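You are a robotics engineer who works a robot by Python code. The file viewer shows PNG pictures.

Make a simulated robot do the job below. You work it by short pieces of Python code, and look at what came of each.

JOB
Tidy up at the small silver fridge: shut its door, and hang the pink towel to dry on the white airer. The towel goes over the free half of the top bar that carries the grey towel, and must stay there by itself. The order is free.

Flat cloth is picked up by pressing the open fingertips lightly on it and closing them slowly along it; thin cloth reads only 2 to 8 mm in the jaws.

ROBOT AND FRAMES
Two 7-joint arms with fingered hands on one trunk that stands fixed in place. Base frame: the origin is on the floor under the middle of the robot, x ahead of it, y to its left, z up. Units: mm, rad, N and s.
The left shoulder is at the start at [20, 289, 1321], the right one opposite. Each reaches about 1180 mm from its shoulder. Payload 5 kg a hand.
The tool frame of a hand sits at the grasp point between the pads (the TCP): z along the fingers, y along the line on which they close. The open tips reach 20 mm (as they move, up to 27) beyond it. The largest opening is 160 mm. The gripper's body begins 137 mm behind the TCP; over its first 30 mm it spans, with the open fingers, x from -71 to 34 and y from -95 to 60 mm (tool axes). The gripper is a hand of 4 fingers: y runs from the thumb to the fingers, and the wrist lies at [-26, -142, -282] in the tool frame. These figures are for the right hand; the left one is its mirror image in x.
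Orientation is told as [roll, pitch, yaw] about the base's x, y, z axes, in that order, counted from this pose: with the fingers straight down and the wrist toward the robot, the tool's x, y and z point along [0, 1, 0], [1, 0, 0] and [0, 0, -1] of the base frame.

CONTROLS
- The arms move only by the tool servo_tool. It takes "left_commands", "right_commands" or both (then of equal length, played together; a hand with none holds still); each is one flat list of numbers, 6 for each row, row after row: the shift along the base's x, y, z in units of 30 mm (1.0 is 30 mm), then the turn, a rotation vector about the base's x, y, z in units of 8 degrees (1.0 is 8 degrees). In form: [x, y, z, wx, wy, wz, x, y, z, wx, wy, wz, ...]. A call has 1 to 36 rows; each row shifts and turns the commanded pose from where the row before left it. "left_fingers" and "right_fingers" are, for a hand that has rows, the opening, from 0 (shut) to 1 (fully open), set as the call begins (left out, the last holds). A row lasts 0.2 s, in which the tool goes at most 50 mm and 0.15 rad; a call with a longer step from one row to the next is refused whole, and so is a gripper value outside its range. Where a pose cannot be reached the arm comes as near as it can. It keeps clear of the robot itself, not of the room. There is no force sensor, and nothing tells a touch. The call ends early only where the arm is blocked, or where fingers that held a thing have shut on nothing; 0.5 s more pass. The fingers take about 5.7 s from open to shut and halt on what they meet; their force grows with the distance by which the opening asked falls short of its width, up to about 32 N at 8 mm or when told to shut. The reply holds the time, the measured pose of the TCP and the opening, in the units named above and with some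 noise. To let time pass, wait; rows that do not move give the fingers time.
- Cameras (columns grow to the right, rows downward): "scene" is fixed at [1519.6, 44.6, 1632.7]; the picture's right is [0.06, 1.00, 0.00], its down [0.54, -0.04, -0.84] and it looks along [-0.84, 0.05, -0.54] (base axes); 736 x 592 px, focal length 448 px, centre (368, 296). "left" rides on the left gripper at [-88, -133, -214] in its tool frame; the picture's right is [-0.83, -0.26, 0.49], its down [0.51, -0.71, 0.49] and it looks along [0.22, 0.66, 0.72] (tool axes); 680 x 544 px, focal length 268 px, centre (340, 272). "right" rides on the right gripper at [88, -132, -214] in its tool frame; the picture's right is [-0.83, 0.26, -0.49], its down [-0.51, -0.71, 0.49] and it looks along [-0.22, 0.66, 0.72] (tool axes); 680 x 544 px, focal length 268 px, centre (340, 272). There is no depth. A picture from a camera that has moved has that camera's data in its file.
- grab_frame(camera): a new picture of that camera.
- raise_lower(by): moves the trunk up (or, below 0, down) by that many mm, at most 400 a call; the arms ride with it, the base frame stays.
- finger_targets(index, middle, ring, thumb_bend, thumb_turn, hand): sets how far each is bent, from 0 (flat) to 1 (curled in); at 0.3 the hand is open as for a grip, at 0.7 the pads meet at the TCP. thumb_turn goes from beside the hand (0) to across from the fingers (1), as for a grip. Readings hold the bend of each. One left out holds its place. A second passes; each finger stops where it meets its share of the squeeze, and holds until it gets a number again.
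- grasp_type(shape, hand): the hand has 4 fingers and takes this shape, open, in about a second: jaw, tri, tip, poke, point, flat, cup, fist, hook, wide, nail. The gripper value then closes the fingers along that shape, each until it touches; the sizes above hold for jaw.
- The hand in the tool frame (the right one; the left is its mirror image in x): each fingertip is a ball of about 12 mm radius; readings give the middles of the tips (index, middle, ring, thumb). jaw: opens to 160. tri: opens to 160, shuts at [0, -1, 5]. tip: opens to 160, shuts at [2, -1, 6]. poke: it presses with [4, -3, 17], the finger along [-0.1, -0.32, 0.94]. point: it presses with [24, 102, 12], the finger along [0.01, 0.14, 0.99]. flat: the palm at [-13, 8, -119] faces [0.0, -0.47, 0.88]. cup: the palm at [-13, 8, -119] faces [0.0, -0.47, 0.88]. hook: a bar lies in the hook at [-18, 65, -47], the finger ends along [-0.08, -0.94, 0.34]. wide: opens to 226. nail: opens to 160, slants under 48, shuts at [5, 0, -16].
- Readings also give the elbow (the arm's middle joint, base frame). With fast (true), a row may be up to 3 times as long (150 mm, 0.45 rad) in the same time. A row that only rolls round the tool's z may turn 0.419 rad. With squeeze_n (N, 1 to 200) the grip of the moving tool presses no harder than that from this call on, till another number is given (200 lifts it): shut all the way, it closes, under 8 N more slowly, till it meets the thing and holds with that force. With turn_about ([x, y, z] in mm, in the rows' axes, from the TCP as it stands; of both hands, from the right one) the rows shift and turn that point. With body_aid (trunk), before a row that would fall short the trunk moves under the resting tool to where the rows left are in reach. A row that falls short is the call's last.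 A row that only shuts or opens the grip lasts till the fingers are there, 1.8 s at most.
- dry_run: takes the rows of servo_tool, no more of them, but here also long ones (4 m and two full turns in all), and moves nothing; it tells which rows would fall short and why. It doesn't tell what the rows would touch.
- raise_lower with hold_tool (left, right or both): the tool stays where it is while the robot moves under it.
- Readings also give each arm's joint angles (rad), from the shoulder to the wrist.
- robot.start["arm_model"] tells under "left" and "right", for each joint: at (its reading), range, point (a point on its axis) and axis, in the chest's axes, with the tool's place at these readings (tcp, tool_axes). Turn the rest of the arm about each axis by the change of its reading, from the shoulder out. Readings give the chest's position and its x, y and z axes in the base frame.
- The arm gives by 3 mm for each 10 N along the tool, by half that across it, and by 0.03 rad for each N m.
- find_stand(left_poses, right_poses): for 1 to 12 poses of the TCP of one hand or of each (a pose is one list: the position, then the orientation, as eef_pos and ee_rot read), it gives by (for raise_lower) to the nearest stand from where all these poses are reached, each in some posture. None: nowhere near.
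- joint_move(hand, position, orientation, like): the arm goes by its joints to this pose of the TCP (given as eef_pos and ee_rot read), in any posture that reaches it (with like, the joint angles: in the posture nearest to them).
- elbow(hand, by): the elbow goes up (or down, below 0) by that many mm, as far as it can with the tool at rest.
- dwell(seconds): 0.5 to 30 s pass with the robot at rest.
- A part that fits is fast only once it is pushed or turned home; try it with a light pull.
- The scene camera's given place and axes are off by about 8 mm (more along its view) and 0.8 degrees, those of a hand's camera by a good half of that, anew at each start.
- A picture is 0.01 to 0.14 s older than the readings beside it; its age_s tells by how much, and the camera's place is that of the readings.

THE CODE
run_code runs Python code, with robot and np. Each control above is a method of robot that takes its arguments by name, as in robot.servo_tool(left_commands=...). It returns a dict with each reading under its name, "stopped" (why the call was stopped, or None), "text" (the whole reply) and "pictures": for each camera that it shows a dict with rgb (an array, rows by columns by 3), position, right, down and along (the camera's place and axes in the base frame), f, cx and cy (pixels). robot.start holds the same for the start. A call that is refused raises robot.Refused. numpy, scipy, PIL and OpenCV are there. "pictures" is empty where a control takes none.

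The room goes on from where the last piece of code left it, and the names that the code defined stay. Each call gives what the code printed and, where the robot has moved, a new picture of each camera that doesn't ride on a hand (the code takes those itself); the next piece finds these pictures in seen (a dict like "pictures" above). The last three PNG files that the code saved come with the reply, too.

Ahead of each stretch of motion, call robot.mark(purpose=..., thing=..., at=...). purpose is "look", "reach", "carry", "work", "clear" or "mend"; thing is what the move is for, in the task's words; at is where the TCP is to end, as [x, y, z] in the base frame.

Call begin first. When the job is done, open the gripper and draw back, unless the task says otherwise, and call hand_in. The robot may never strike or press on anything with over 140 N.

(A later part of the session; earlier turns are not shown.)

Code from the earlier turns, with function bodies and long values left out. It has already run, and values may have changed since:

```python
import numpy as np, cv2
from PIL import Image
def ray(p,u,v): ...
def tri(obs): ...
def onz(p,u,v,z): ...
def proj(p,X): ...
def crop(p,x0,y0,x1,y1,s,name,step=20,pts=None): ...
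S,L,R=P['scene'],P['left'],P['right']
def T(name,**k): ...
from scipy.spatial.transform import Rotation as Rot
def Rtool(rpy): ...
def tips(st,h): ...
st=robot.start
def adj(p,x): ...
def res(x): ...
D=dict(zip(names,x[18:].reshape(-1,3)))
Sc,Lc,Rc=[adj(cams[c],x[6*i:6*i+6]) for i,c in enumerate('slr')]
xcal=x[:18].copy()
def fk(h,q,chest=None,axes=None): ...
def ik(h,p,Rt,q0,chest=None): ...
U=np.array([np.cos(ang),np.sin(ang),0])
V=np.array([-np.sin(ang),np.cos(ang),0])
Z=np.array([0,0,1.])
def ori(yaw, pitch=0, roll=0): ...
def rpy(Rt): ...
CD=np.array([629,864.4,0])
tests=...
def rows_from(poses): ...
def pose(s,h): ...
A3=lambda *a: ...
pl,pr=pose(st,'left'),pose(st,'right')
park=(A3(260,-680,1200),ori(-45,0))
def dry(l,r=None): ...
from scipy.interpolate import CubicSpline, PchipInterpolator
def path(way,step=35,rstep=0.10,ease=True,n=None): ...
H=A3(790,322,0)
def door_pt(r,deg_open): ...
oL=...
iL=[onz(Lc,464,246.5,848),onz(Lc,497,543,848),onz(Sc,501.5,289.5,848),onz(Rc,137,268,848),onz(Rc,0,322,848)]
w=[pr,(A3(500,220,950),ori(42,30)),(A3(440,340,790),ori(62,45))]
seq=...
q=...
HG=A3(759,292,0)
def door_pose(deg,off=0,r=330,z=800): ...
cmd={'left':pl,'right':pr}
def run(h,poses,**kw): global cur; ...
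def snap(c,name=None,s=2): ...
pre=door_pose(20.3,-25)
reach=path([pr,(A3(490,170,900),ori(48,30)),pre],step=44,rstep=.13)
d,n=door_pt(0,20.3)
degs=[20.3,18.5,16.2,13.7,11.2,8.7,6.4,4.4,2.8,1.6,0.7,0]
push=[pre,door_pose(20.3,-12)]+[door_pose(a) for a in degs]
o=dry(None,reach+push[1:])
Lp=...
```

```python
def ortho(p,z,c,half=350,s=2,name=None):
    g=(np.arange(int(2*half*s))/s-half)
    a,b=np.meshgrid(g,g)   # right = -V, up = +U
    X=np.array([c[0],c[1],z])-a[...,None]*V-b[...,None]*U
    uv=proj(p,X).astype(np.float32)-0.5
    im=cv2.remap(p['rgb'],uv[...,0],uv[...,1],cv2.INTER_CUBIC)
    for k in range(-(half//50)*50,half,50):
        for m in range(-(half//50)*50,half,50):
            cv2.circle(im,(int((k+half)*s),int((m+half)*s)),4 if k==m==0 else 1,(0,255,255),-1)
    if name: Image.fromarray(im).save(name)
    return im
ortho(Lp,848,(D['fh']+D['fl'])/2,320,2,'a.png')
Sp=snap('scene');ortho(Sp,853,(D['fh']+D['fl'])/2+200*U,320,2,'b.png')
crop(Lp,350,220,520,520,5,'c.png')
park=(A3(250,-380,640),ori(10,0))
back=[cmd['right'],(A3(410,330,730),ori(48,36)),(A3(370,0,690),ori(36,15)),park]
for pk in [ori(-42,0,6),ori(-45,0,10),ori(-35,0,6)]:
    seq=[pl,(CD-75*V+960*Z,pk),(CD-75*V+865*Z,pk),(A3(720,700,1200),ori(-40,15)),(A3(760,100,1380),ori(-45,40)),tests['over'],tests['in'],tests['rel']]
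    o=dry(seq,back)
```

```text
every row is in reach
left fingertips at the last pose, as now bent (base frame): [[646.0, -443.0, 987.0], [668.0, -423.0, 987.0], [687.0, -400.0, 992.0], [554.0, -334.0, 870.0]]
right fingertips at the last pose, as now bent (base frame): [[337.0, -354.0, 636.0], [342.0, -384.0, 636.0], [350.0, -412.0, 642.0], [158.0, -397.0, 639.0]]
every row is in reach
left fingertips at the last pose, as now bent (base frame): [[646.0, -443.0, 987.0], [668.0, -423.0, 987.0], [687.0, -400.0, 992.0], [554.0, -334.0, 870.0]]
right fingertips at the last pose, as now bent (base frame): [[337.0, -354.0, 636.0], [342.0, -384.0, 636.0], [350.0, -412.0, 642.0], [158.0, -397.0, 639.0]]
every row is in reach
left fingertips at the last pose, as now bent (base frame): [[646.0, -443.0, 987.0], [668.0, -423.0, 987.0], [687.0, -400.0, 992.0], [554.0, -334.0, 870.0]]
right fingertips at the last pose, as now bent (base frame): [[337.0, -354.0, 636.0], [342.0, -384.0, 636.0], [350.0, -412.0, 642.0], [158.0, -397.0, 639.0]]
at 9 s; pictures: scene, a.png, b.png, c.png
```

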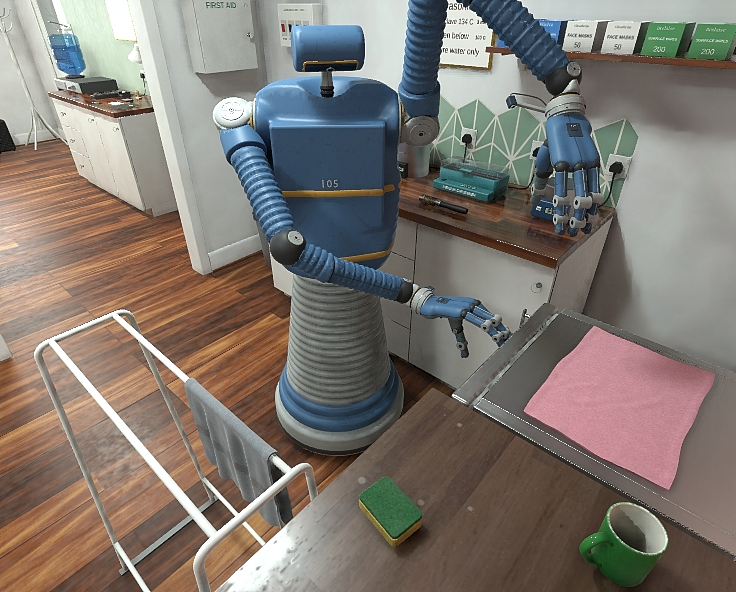

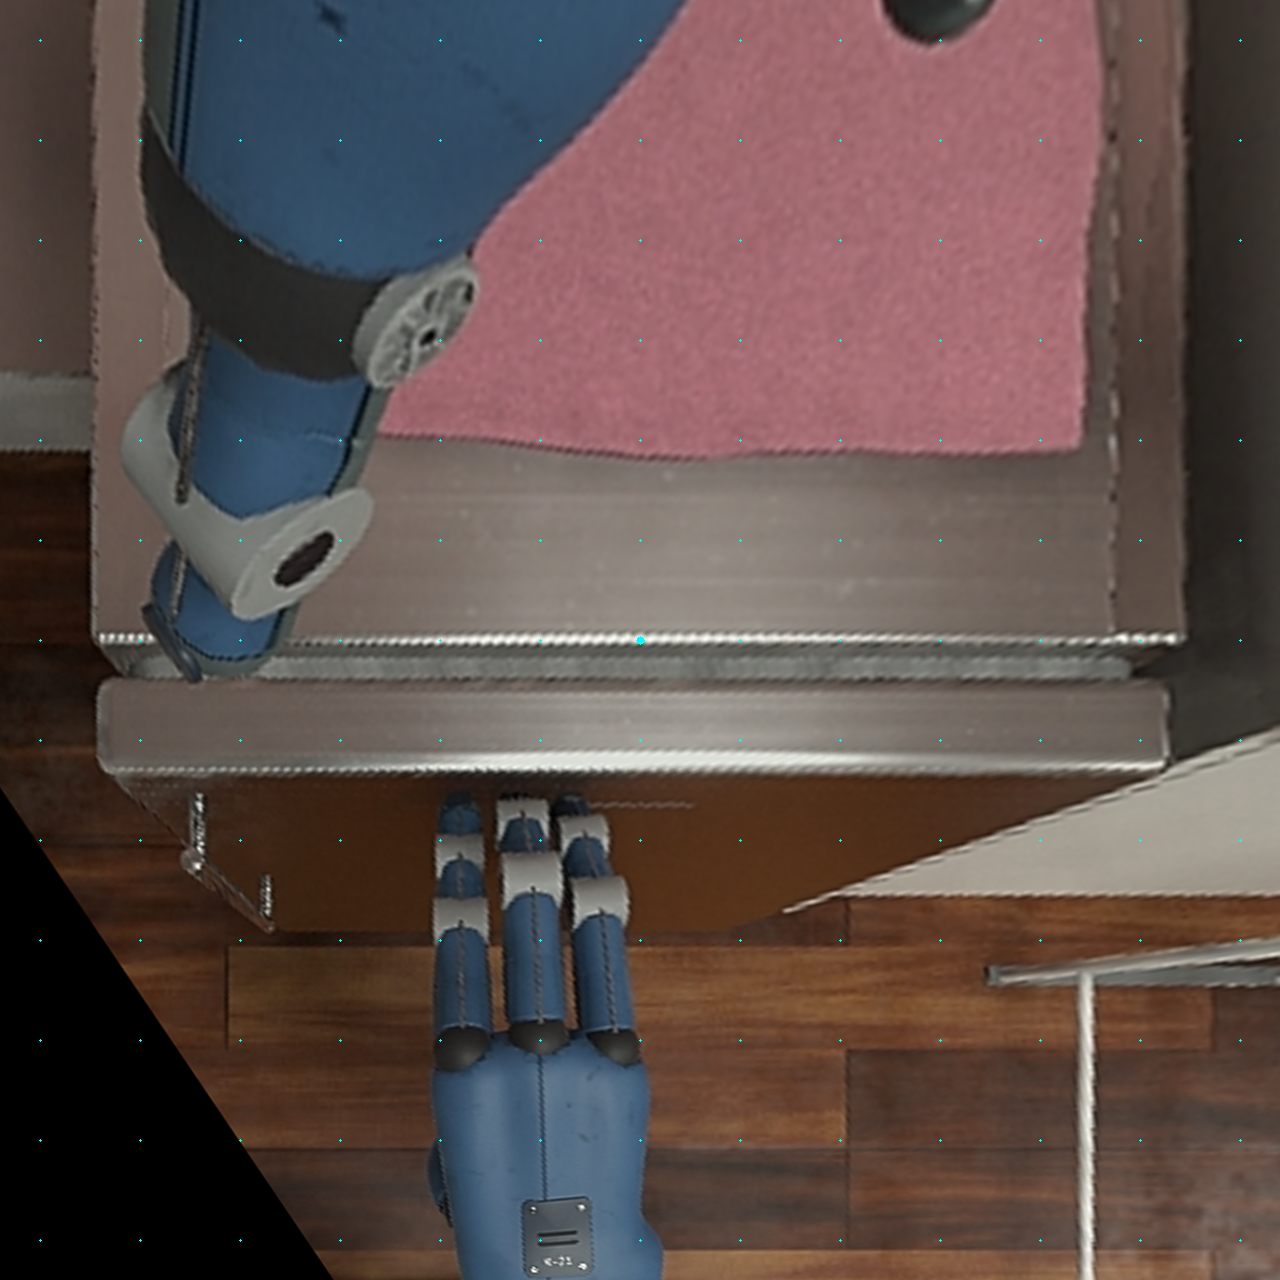

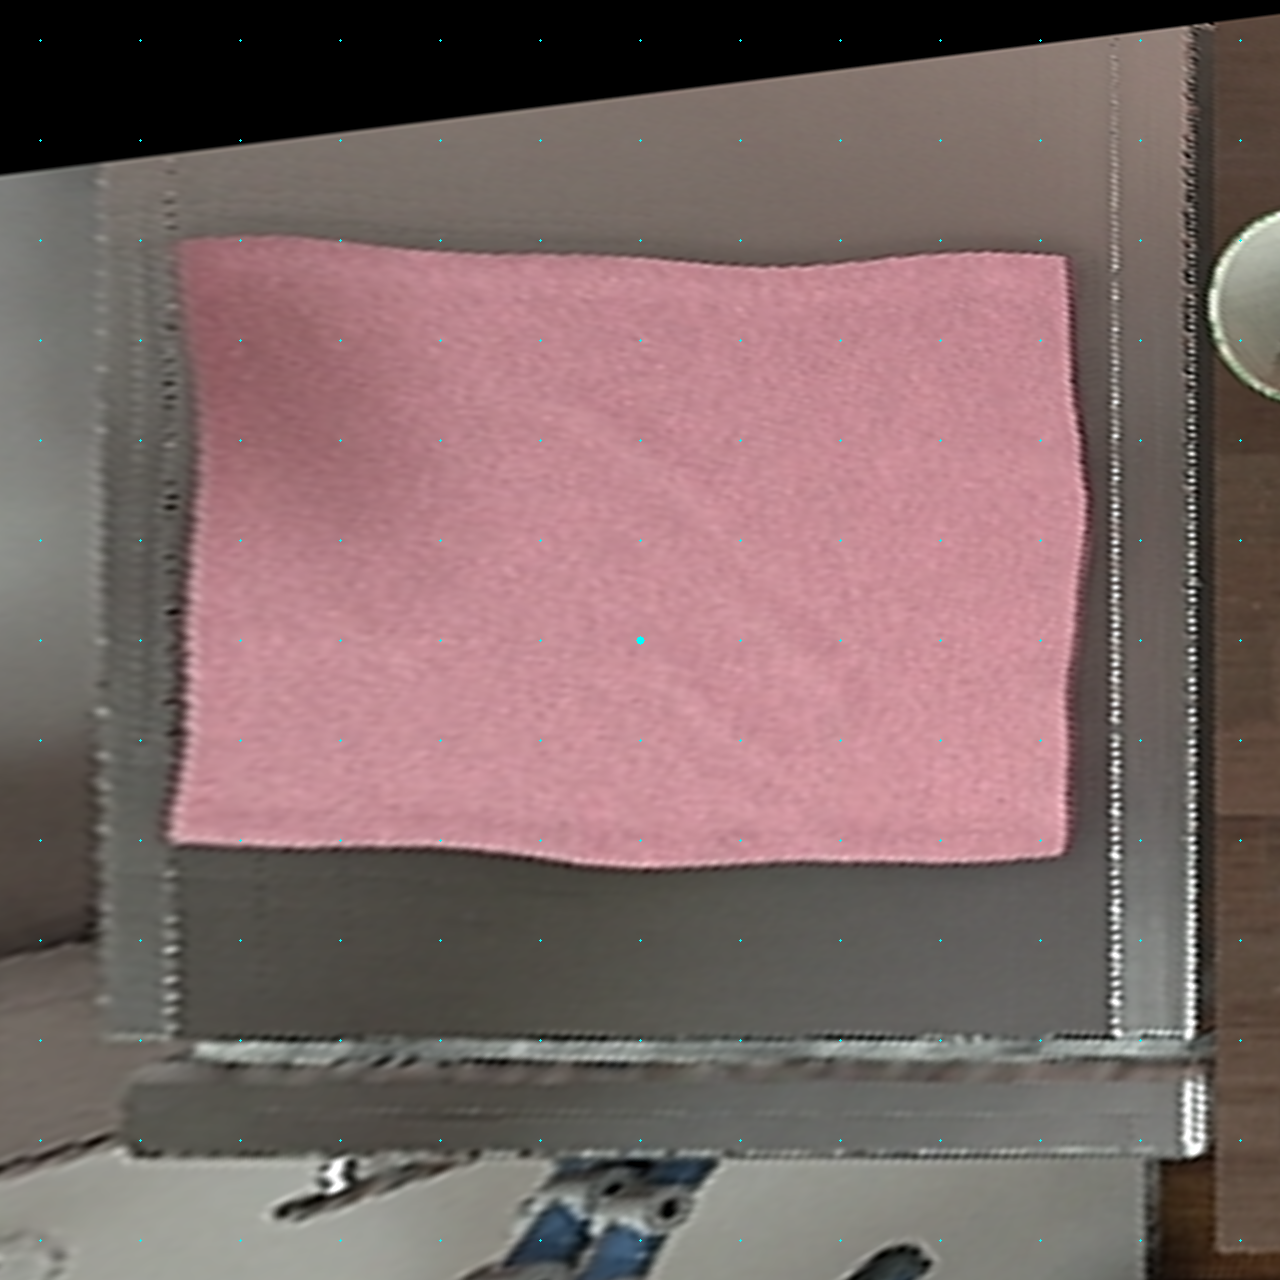

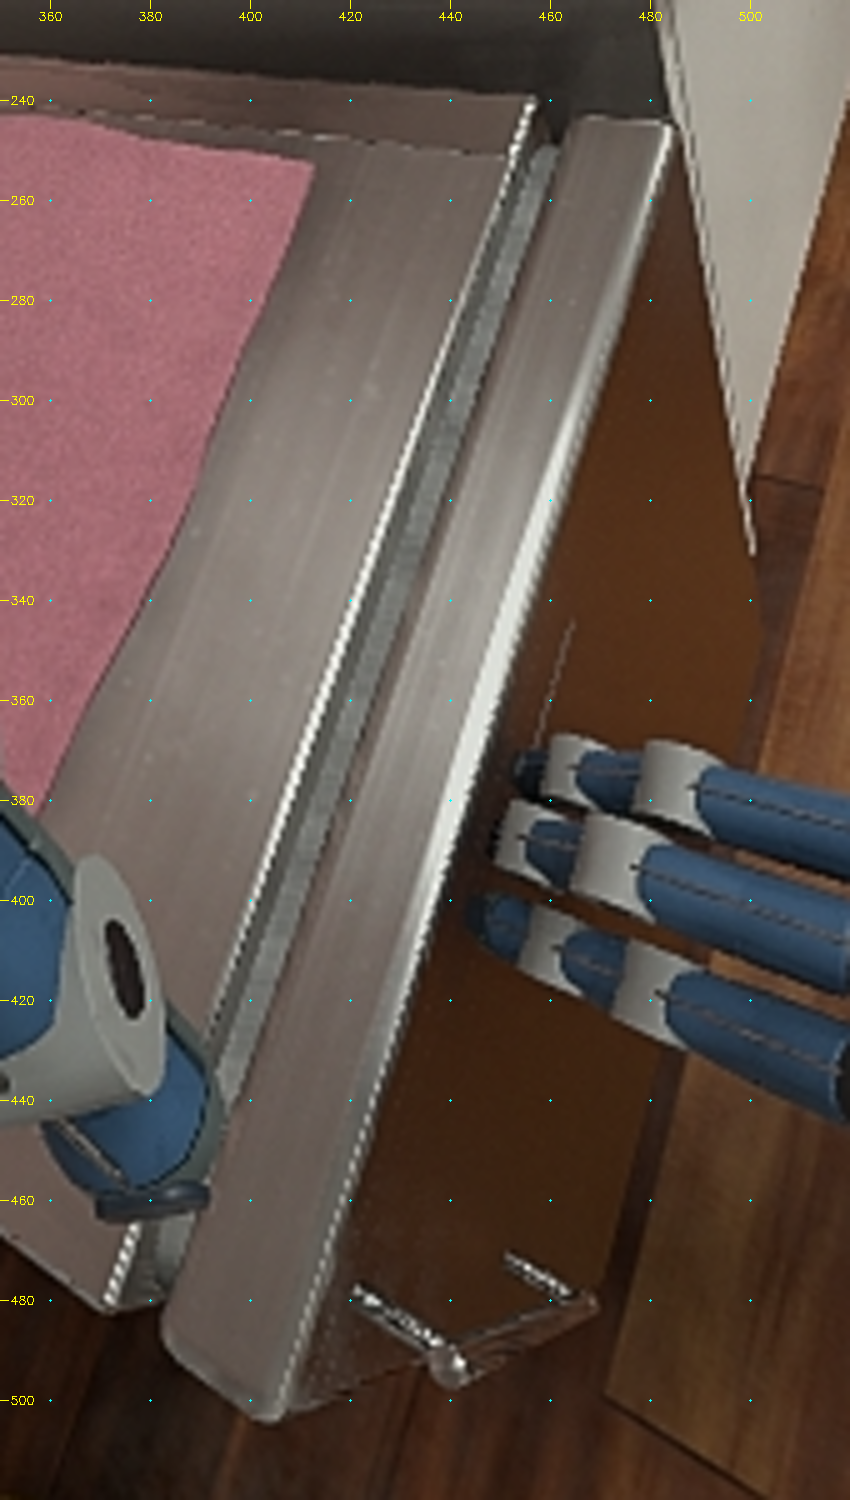

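```python
park=(A3(310,-350,640),ori(0,35))
back=path([cmd['right'],(A3(440,300,730),ori(46,40)),(A3(450,-40,690),ori(26,33)),park],step=46,rstep=.13)
print(len(back));o=dry(None,back)
q=np.array(cur['right_joint angles'])
for p,Rt in back[::3]+[back[-1]]:
    q,e=ik('right',p,Rt,q);J=fk('right',q)[2];c=p+Rt@A3(88,-132,-214);print(p,round(e,1),J[3],J[5],np.hypot(*J[5][:2]).round(),'cam',c,np.hypot(*c[:2]).round())
c0=(D['fh']+D['fl'])/2+200*U;c0[2]=0
edge=c0+222*V+48*U;print(edge,CD)
```

```text
23
every row is in reach
right fingertips at the last pose, as now bent (base frame): [[387.0, -340.0, 688.0], [387.0, -370.0, 688.0], [386.0, -399.0, 695.0], [235.0, -351.0, 586.0]]
[458.8 479.2 739. ] 0.0 [ 329.  -119.  1044.3] [280.  236.7 837.7] 367.0 cam [231.  353.9 797. ] 423.0
[447.9 405.  736.2] 0.0 [ 359.  -183.5 1047.6] [269.5 167.3 846.3] 317.0 cam [220.5 283.8 803.5] 359.0
[440.2 270.1 727.8] 0.0 [ 382.9 -291.4 1058.6] [255.4  46.7 855.9] 260.0 cam [210.3 163.6 810. ] 266.0
[444.8 133.4 713.3] 0.0 [ 376.5 -390.6 1070.3] [241.1 -60.6 859.6] 249.0 cam [208.1  59.  810.5] 216.0
[449.6  -0.9 695.4] 0.0 [ 346.6 -478.6 1081.3] [ 222.5 -155.7  853.4] 272.0 cam [207.8 -33.4 802.3] 210.0
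[ 435.8 -128.6  677.3] 0.0 [ 299.7 -551.1 1090.7] [ 187.  -244.5  835.9] 308.0 cam [ 192.1 -121.4  784.7] 227.0
[ 377.4 -251.4  657.6] 0.0 [ 237.3 -603.5 1089.3] [ 110.5 -321.5  813.5] 340.0 cam [ 137.8 -201.2  762.8] 244.0
[ 315.7 -342.2  641.4] 0.0 [ 187.6 -627.2 1081.7] [  38.  -372.3  791.4] 374.0 cam [  83.9 -257.3  741.6] 271.0
[ 310. -350.  640.] 0.0 [ 183.4 -628.6 1080.7] [  31.6 -376.3  789.2] 378.0 cam [  79.1 -262.   739.6] 274.0
[631.  860.2   0. ] [629.  864.4   0. ]
at 9 s; pictures: scene
```

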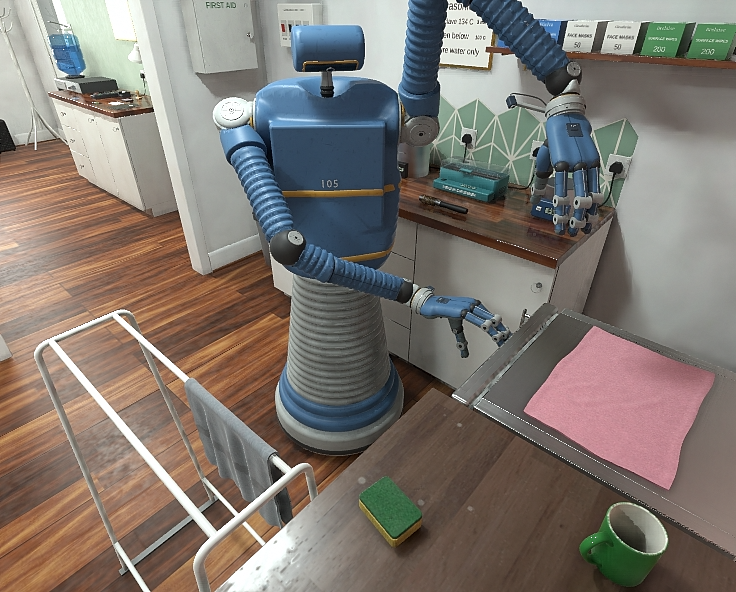

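```python
back=path([cmd['right'],(A3(470,290,728),ori(44,40)),(A3(500,-50,690),ori(22,33)),(A3(320,-360,640),ori(-2,35))],step=46,rstep=.13)
pk=ori(-43,0,5)
G=edge-72*V-4*U
above=(G+915*Z,pk)
reach=path([pl,(G*0.85+A3(516,552,0)*0.15+1010*Z,ori(-37,0,4.3)),above],step=36,rstep=.12)
o=dry(None,back);o2=dry(reach)
if 'every row is in reach' in o['text'] and 'every row is in reach' in o2['text']:
    robot.mark(purpose='clear',thing='fridge door',at=back[-1][0].tolist())
    run('right',back)
    Lp=snap('left');ortho(Lp,848,(D['fh']+D['fl'])/2,320,1.5,'a.png')
    robot.mark(purpose='reach',thing='pink towel',at=(G+874*Z).tolist())
    run('left',reach,left_fingers=0.5)
    print(cur['left_fingertips'],tips(cur,'left'))
    Lp2=snap('left','l.png');Rp=snap('right','r.png',1.5)
```

```text
every row is in reach
right fingertips at the last pose, as now bent (base frame): [[397.0, -353.0, 688.0], [396.0, -383.0, 688.0], [394.0, -412.0, 695.0], [245.0, -358.0, 586.0]]
every row is in reach
left fingertips at the last pose, as now bent (base frame): [[736.0, 735.0, 911.0], [757.0, 756.0, 913.0], [777.0, 776.0, 921.0], [609.0, 868.0, 914.0]]
stopped None t 15.3 pos [ 320.2 -361.7  641.5] err [ 0.2 -1.7  1.5] rot err [0.1 0.3 0.1] w 159.1 q [0.674, 0.942, 0.745, 1.963, -1.049, 1.728, -0.738] chest [5.9, 0.3, 1322.0]
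stopped None t 19.6 pos [675.8 805.2 916.4] err [-3.  -1.   1.4] rot err [-0.1 -0.   0. ] w 79.7 q [1.806, 0.698, -0.545, 0.724, -1.998, 1.225, 1.065] chest [5.6, 2.3, 1320.7]
[[-10.0, 52.3, 7.5], [19.1, 52.4, 6.4], [48.1, 52.9, -0.2], [1.0, -52.8, 4.7]] [[707.7 762.7 908.1]
 [727.5 783.8 911.7]
 [747.2 804.2 920.8]
 [638.1 842.2 911.8]]
at 20 s; pictures: scene, a.png, l.png, r.png
```

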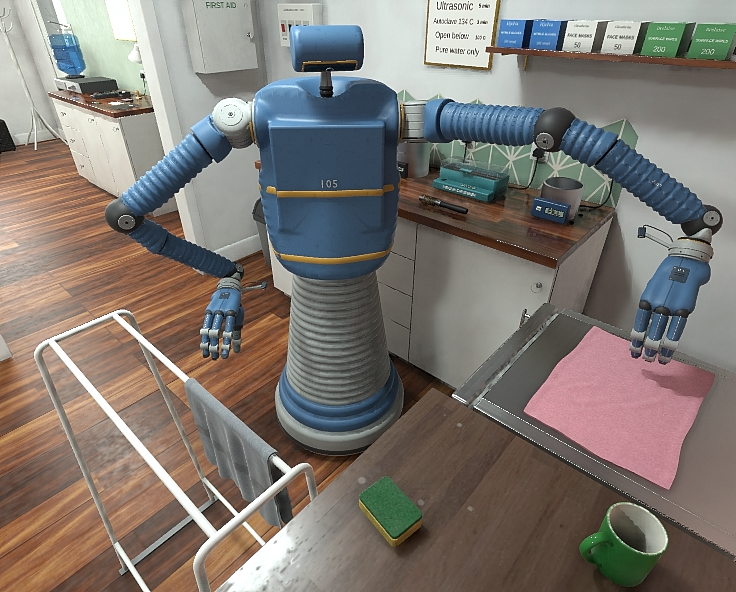

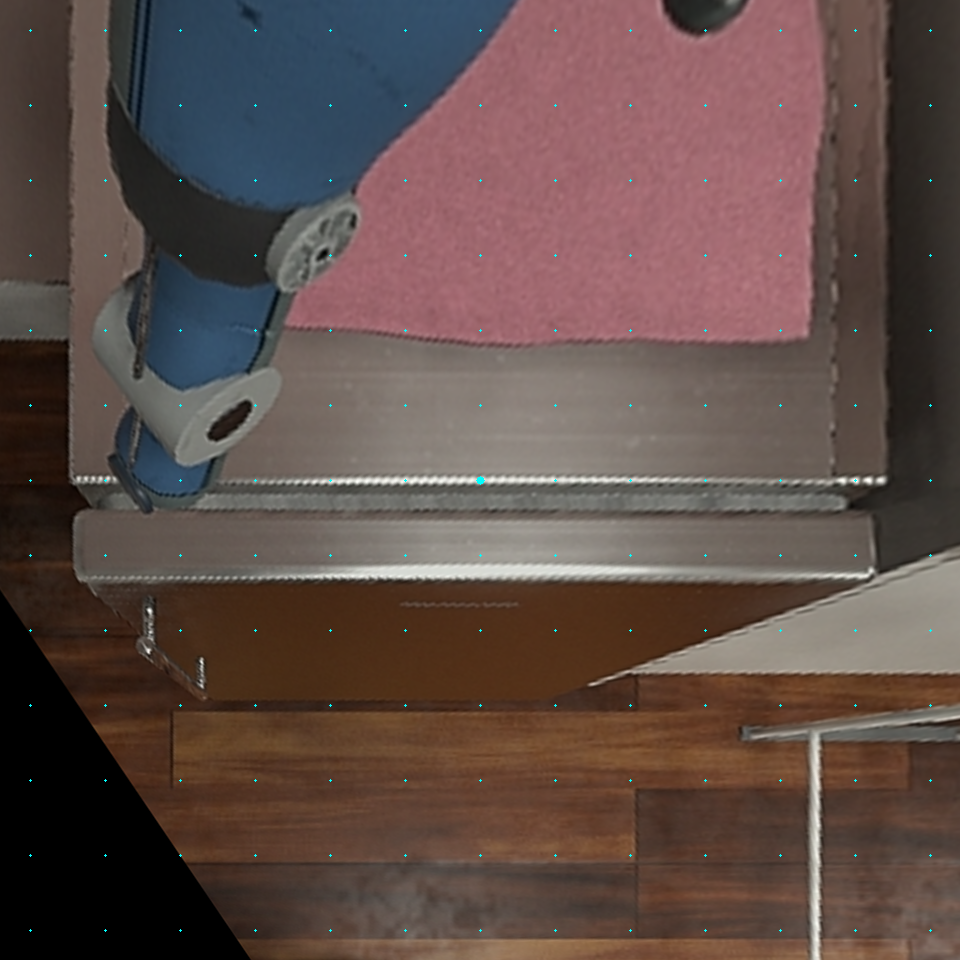

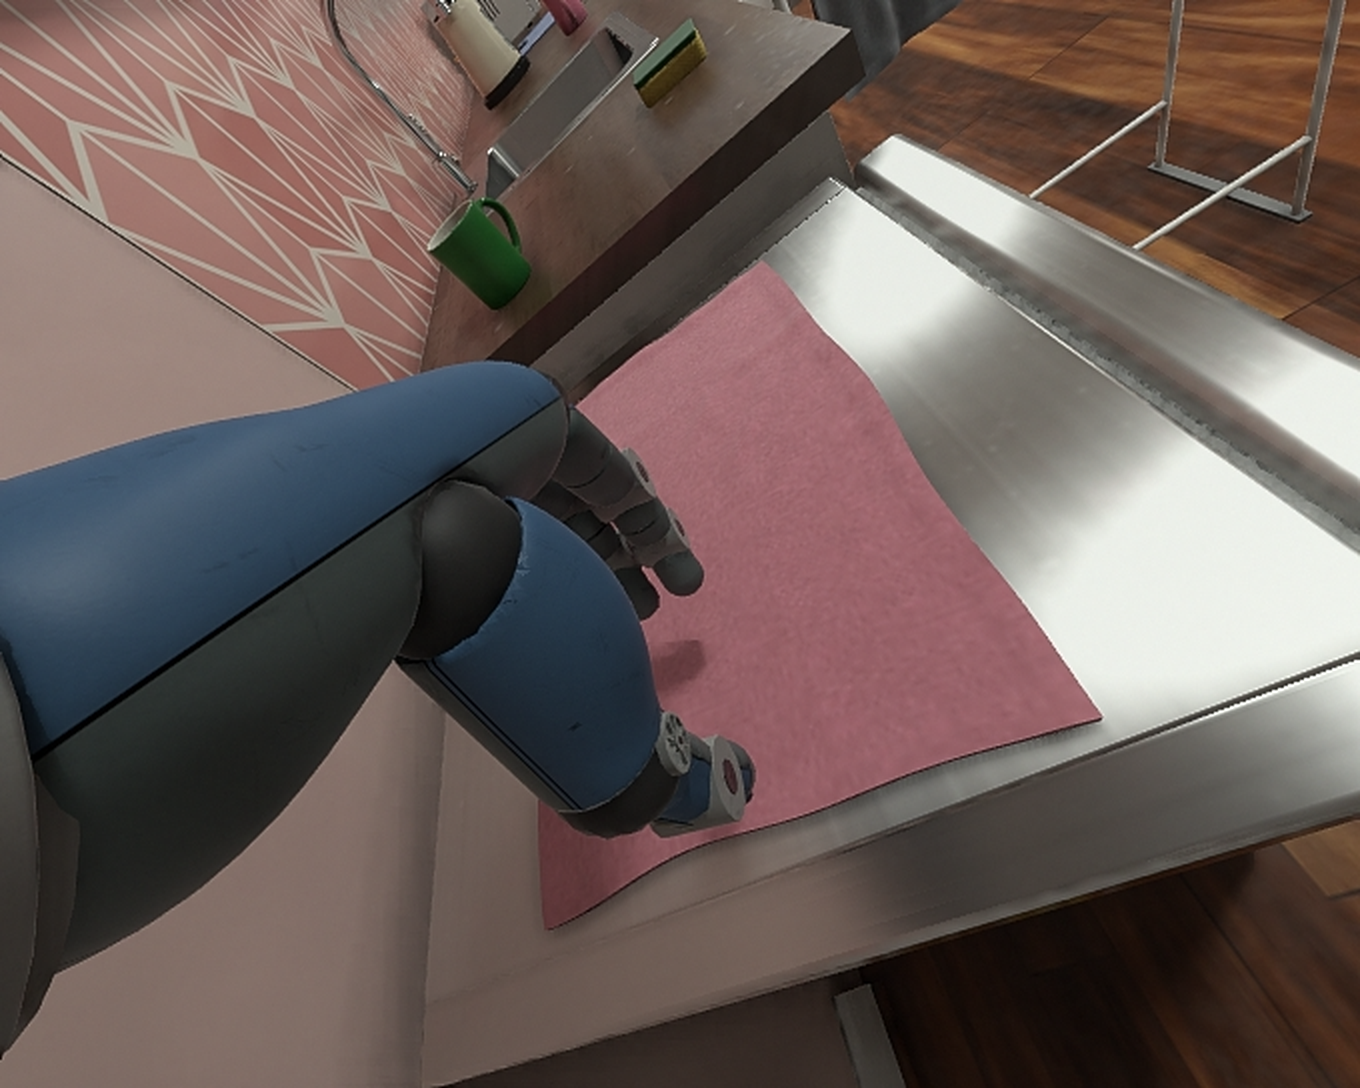

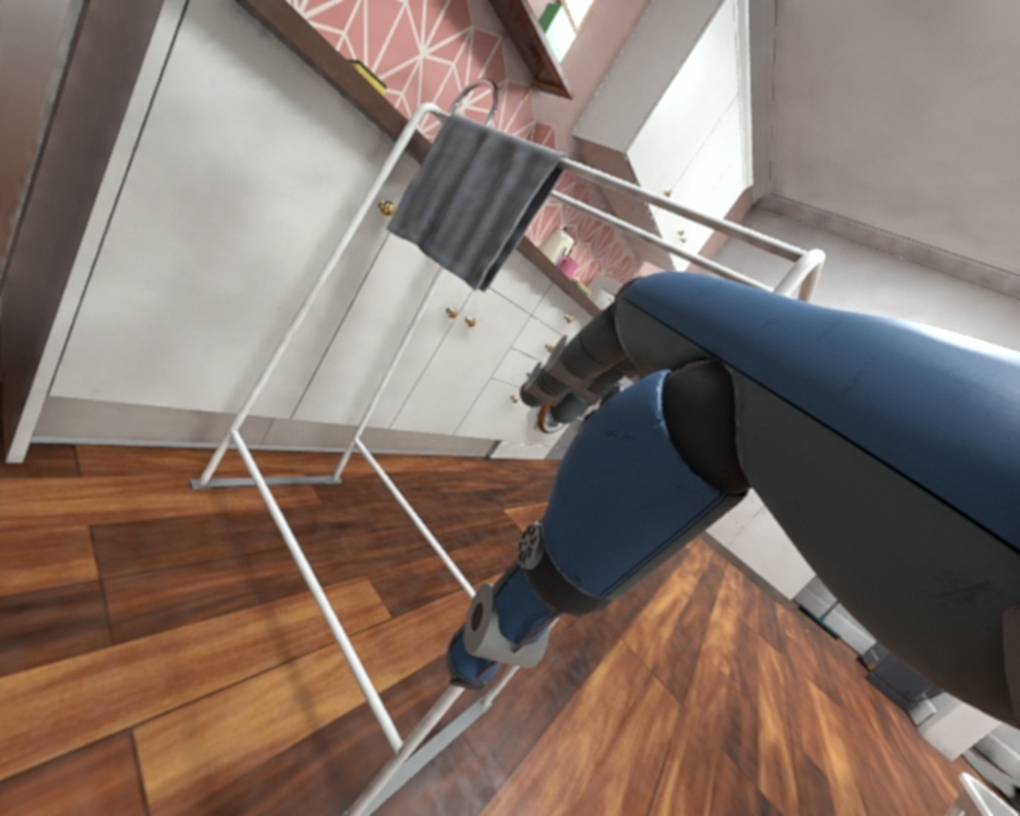

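```python
print('A',tri([(Sc,523.6,410.7),(Lc,413,253),(Rc,102.7,217.7),(Lp2,763/2,261/2)]))
print('D',tri([(Sc,594,325.5),(Lp2,1102/2,717/2)]))
print('C',tri([(Sc,715,374),(Lp2,547/2,929/2)]))
print('fh',tri([(Sc,474,407),(Lc,458,239.3),(Rc,147,256.5),(Lp2,833/2,177/2)]))
print('spc',tri([(Sc,432,388),(Lc,498.3,200),(Rc,194,270),(Lp2,851/2,28/2)]))
print('bar far',tri([(Sc,114,314),(Rp,806/1.5,259/1.5)]),'grey edge',tri([(Sc,189,381),(Rp,565/1.5,161/1.5)]))
ortho(Lp2,855,G,250,2,'a.png')
crop(Lp2,440,300,620,420,7,'b.png')
for t in tips(cur,'left'): print((t-G)@U,(t-G)@V,t[2])
```

```text
A (array([828.3, 441.6, 855.7]), [1.3, 0.5, 1.0, 1.0])
D (array([523.2, 760.8, 858.4]), [1.2, 1.2])
C (array([736.8, 968.2, 856.9]), [0.0, 0.0])
fh (array([802.2, 334.3, 847. ]), [1.0, 0.8, 1.1, 1.4])
spc (array([795.4, 232.6, 909.3]), [1.0, 0.8, 2.1, 1.6])
bar far (array([ 528.1, -563. ,  952.5]), [4.3, 4.3]) grey edge (array([ 786. , -301.8,  950.8]), [0.6, 0.6])
-9.99213768152537 -51.27448763296164 908.1117671027416
18.882287605396048 -50.19700891550885 911.7362124345727
47.195698169189974 -49.537194336228936 920.8315643775717
-3.5555027195037217 54.17772615108888 911.7518685310796
at 20 s; pictures: a.png, b.png
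```

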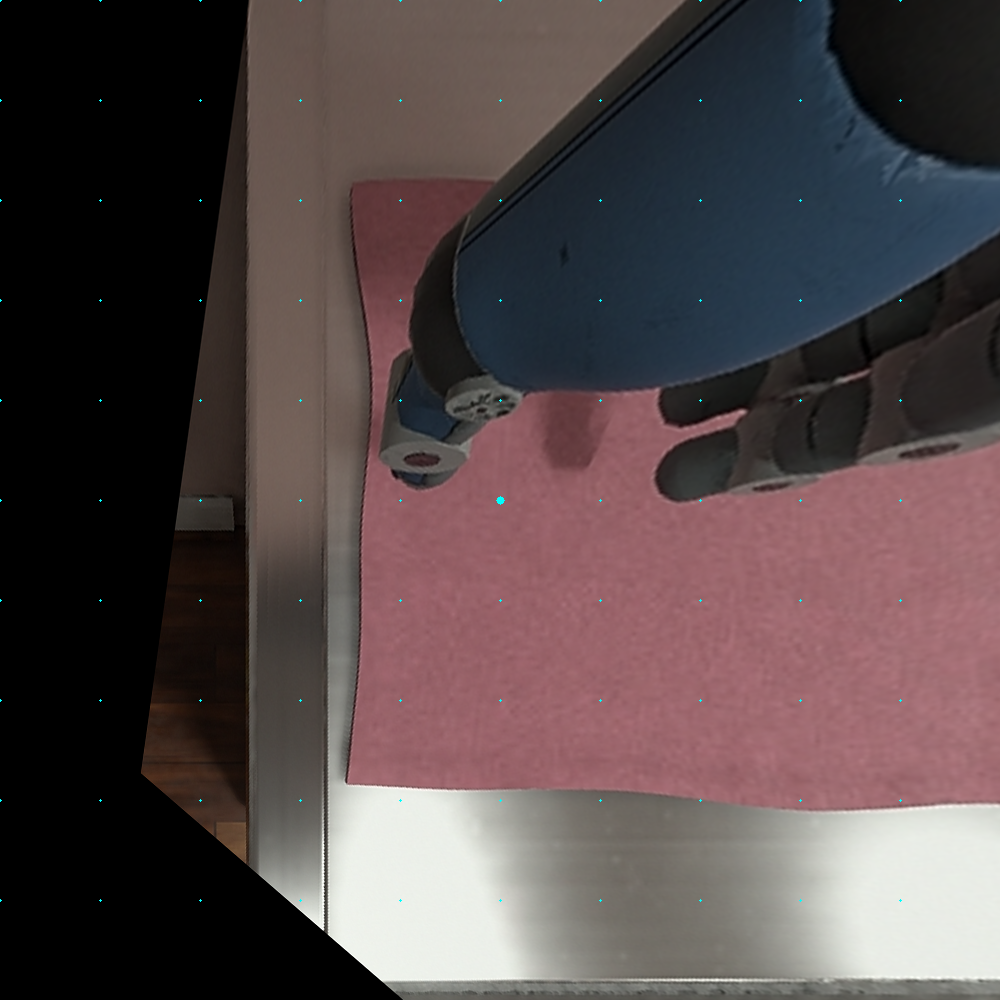

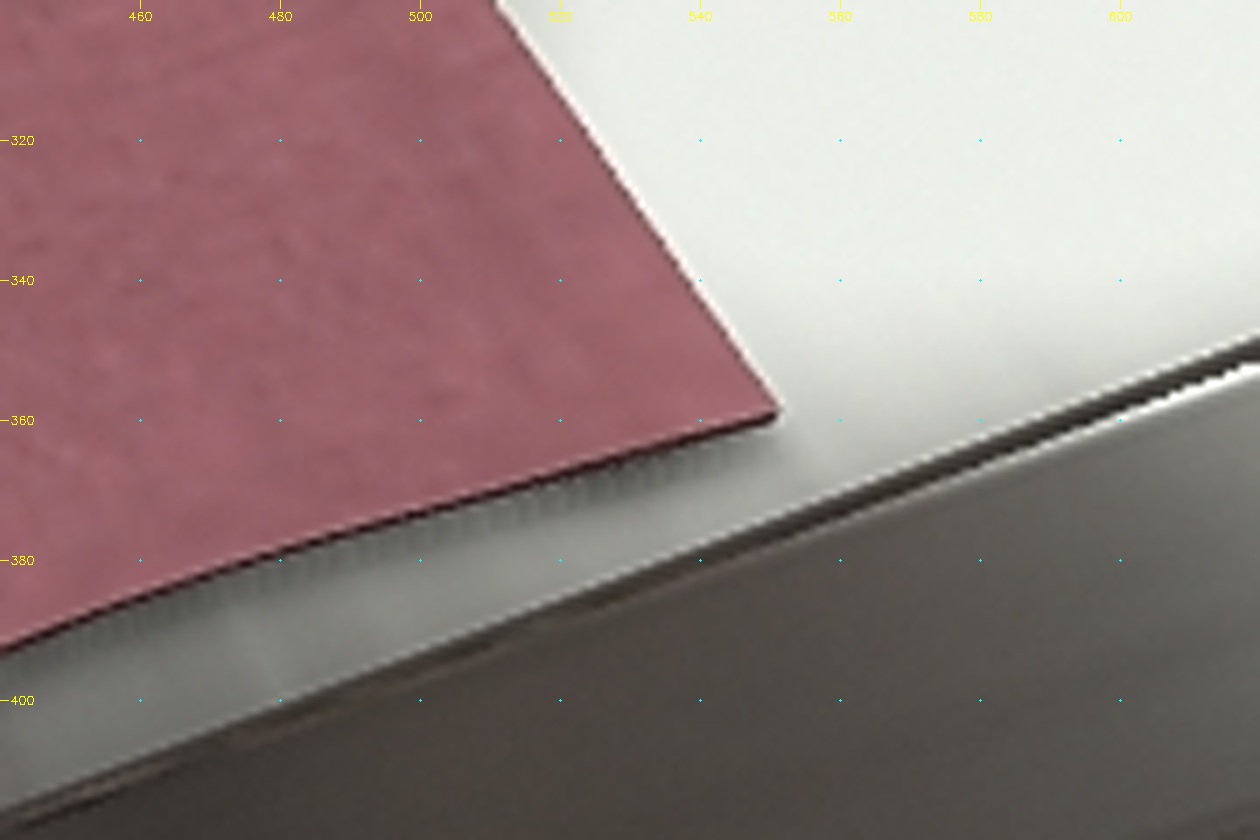

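```python
G2=G-8*V+5*U
pk2=ori(-44,-1.3,4)
dn=path([cmd['left'],(G2+885*Z,pk2),(G2+872*Z,pk2)],step=10)
o=dry(dn)
if 'every row is in reach' in o['text']:
    run('left',dn)
    print(cur['left_fingertips'],tips(cur,'left'))
    Lp3=snap('left','l.png')
```

```text
every row is in reach
left fingertips at the last pose, as now bent (base frame): [[716.0, 760.0, 865.0], [736.0, 780.0, 868.0], [757.0, 800.0, 876.0], [648.0, 840.0, 870.0]]
stopped None t 21.5 pos [687.8 802.4 874.6] err [-0.1 -1.6  2.6] rot err [-0.  -0.  -0.1] w 79.7 q [1.627, 0.709, -0.494, 0.527, -1.967, 1.26, 1.14] chest [5.6, 2.2, 1320.7]
[[-10.0, 52.3, 7.5], [19.1, 52.4, 6.4], [48.1, 52.9, -0.2], [1.0, -52.8, 4.7]] [[718.7 759.4 865.3]
 [738.9 780.1 868.4]
 [759.2 800.  877. ]
 [650.7 840.1 871.1]]
at 21 s; pictures: scene, l.png
```

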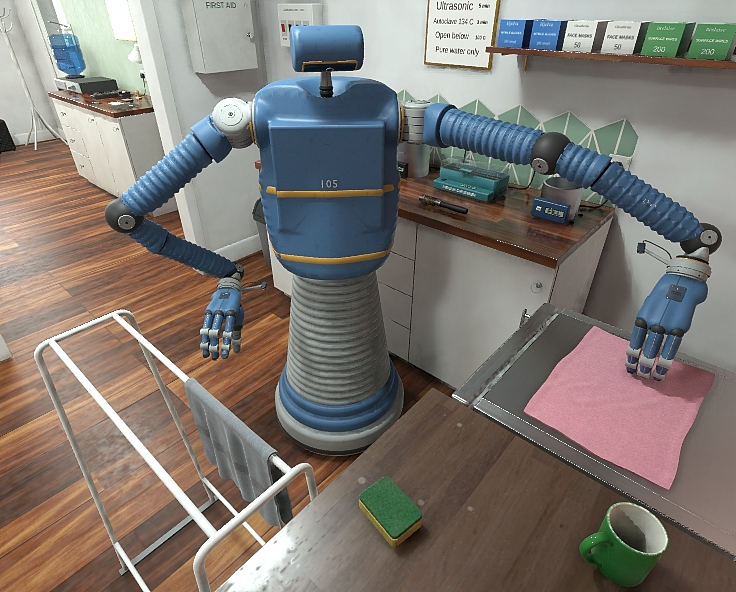

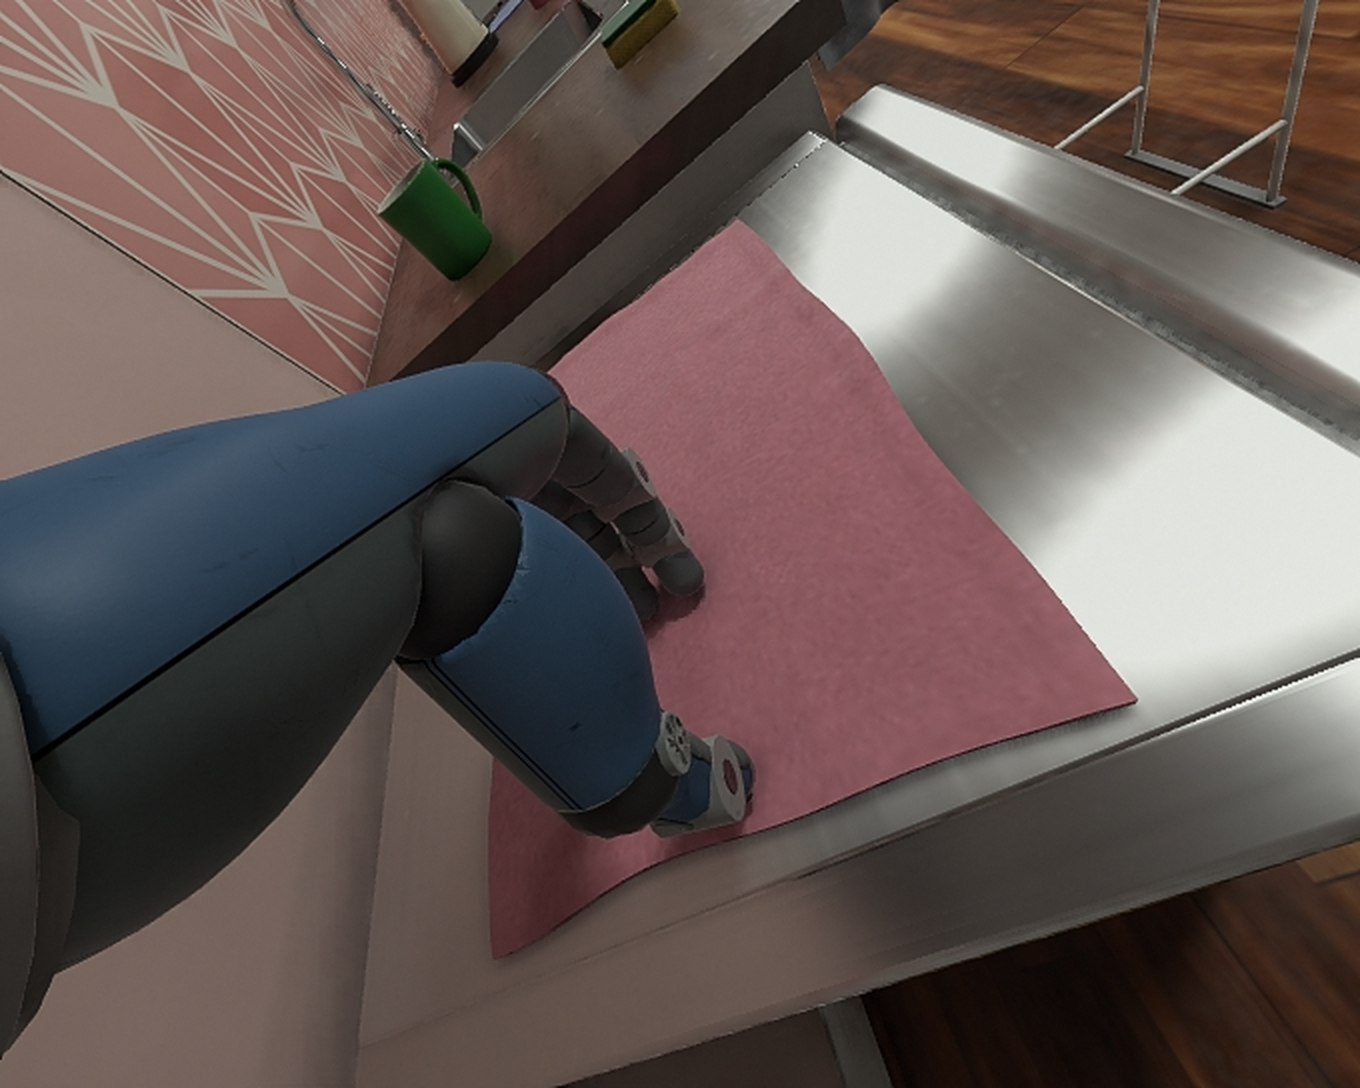

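```python
pk2=ori(-44,1.3,4)
dn=path([cmd['left'],(G2+866*Z,pk2)],ease=False,n=3)
o=dry(dn)
if 'every row is in reach' in o['text']:
    run('left',dn)
    print(cur['left_fingertips'],tips(cur,'left'))
    Lp4=snap('left','l.png')
```

```text
every row is in reach
left fingertips at the last pose, as now bent (base frame): [[716.0, 760.0, 861.0], [736.0, 780.0, 865.0], [757.0, 800.0, 873.0], [648.0, 840.0, 862.0]]
stopped None t 22.4 pos [686.9 803.4 871.9] err [-1.  -0.6  5.9] rot err [ 0.5  0.2 -0.2] w 79.8 q [1.597, 0.731, -0.466, 0.496, -1.944, 1.278, 1.129] chest [5.7, 0.6, 1320.8]
[[-10.7, 51.4, 6.6], [19.1, 52.4, 6.4], [48.1, 52.9, -0.2], [-0.4, -54.0, 5.2]] [[716.7 760.2 865.3]
 [738.1 780.8 867.6]
 [758.2 801.  876.3]
 [648.2 841.  865.9]]
at 22 s; pictures: scene, l.png
```

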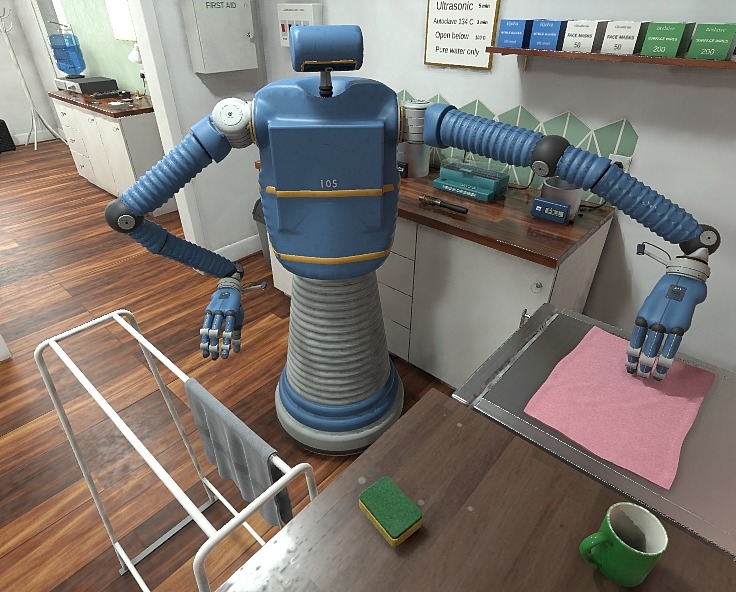

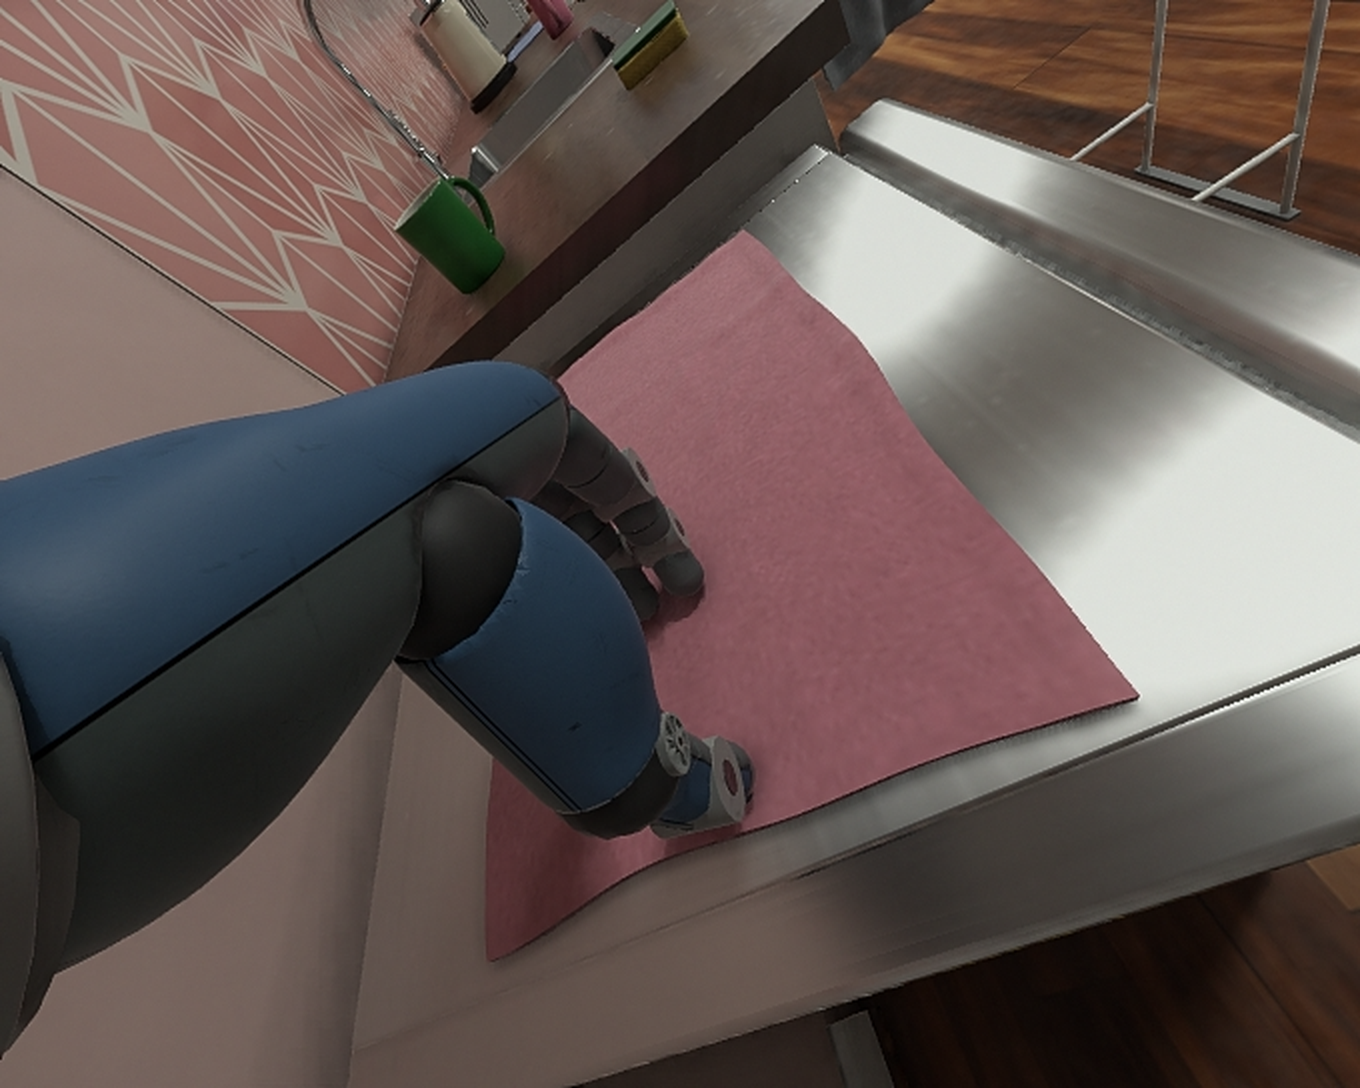

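```python
run('left',[cmd['left']]*16,left_fingers=0.0)
print(cur['text']);print(tips(cur,'left'))
Lp5=snap('left','l.png');Sp=snap('scene');crop(Sp,500,280,736,510,5,'a.png')
```

```text
stopped None t 28.6 pos [688.2 802.6 873.3] err [ 0.3 -1.4  7.3] rot err [ 0.  -0.3 -0.2] w 0.0 q [1.585, 0.738, -0.457, 0.475, -1.936, 1.286, 1.136] chest [5.9, 0.9, 1320.7]
time_s: 28.6
left_eef_pos: [688.2, 802.6, 873.3]
left_ee_rot: [0.074, -0.027, -0.771]
left_grip_width: 0.0
left_shape: jaw
left_bend: [0.69, 0.71, 0.71, 0.69, 1.0]
left_fingertips: [[-12.6, 7.1, 7.1], [20.2, 6.3, 4.5], [47.6, 6.1, 0.4], [0.5, -18.0, 5.0]]
left_joint angles: [1.585, 0.738, -0.457, 0.475, -1.936, 1.286, 1.136]
left_elbow: [340.7, 602.8, 1293.8]
right_eef_pos: [320.2, -358.9, 642.9]
right_ee_rot: [0.0, -0.605, -0.034]
right_grip_width: 159.1
right_shape: jaw
right_bend: [0.31, 0.3, 0.3, 0.3, 0.97]
right_fingertips: [[10.2, 90.4, 6.5], [-19.3, 93.4, 5.9], [-48.3, 92.9, 0.2], [-0.2, -93.9, 2.7]]
right_joint angles: [0.674, 0.944, 0.744, 1.963, -1.049, 1.73, -0.738]
right_elbow: [179.1, -638.8, 1084.0]
left joints allow a turn about the tool's z of: [0.0, -3.142]
trunk travel left (down, up): [-323.0, 367.0]
chest position: [5.9, 0.9, 1320.7]
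chest axes: [[1.0, 0.0, -0.0046], [0.0, 1.0, -0.001], [0.0046, 0.001, 1.0]]
[[685.1 788.9 865.5]
 [707.  812.8 870.5]
 [725.6 832.5 876.6]
 [676.  815.7 867.9]]
at 29 s; pictures: scene, l.png, a.png
```

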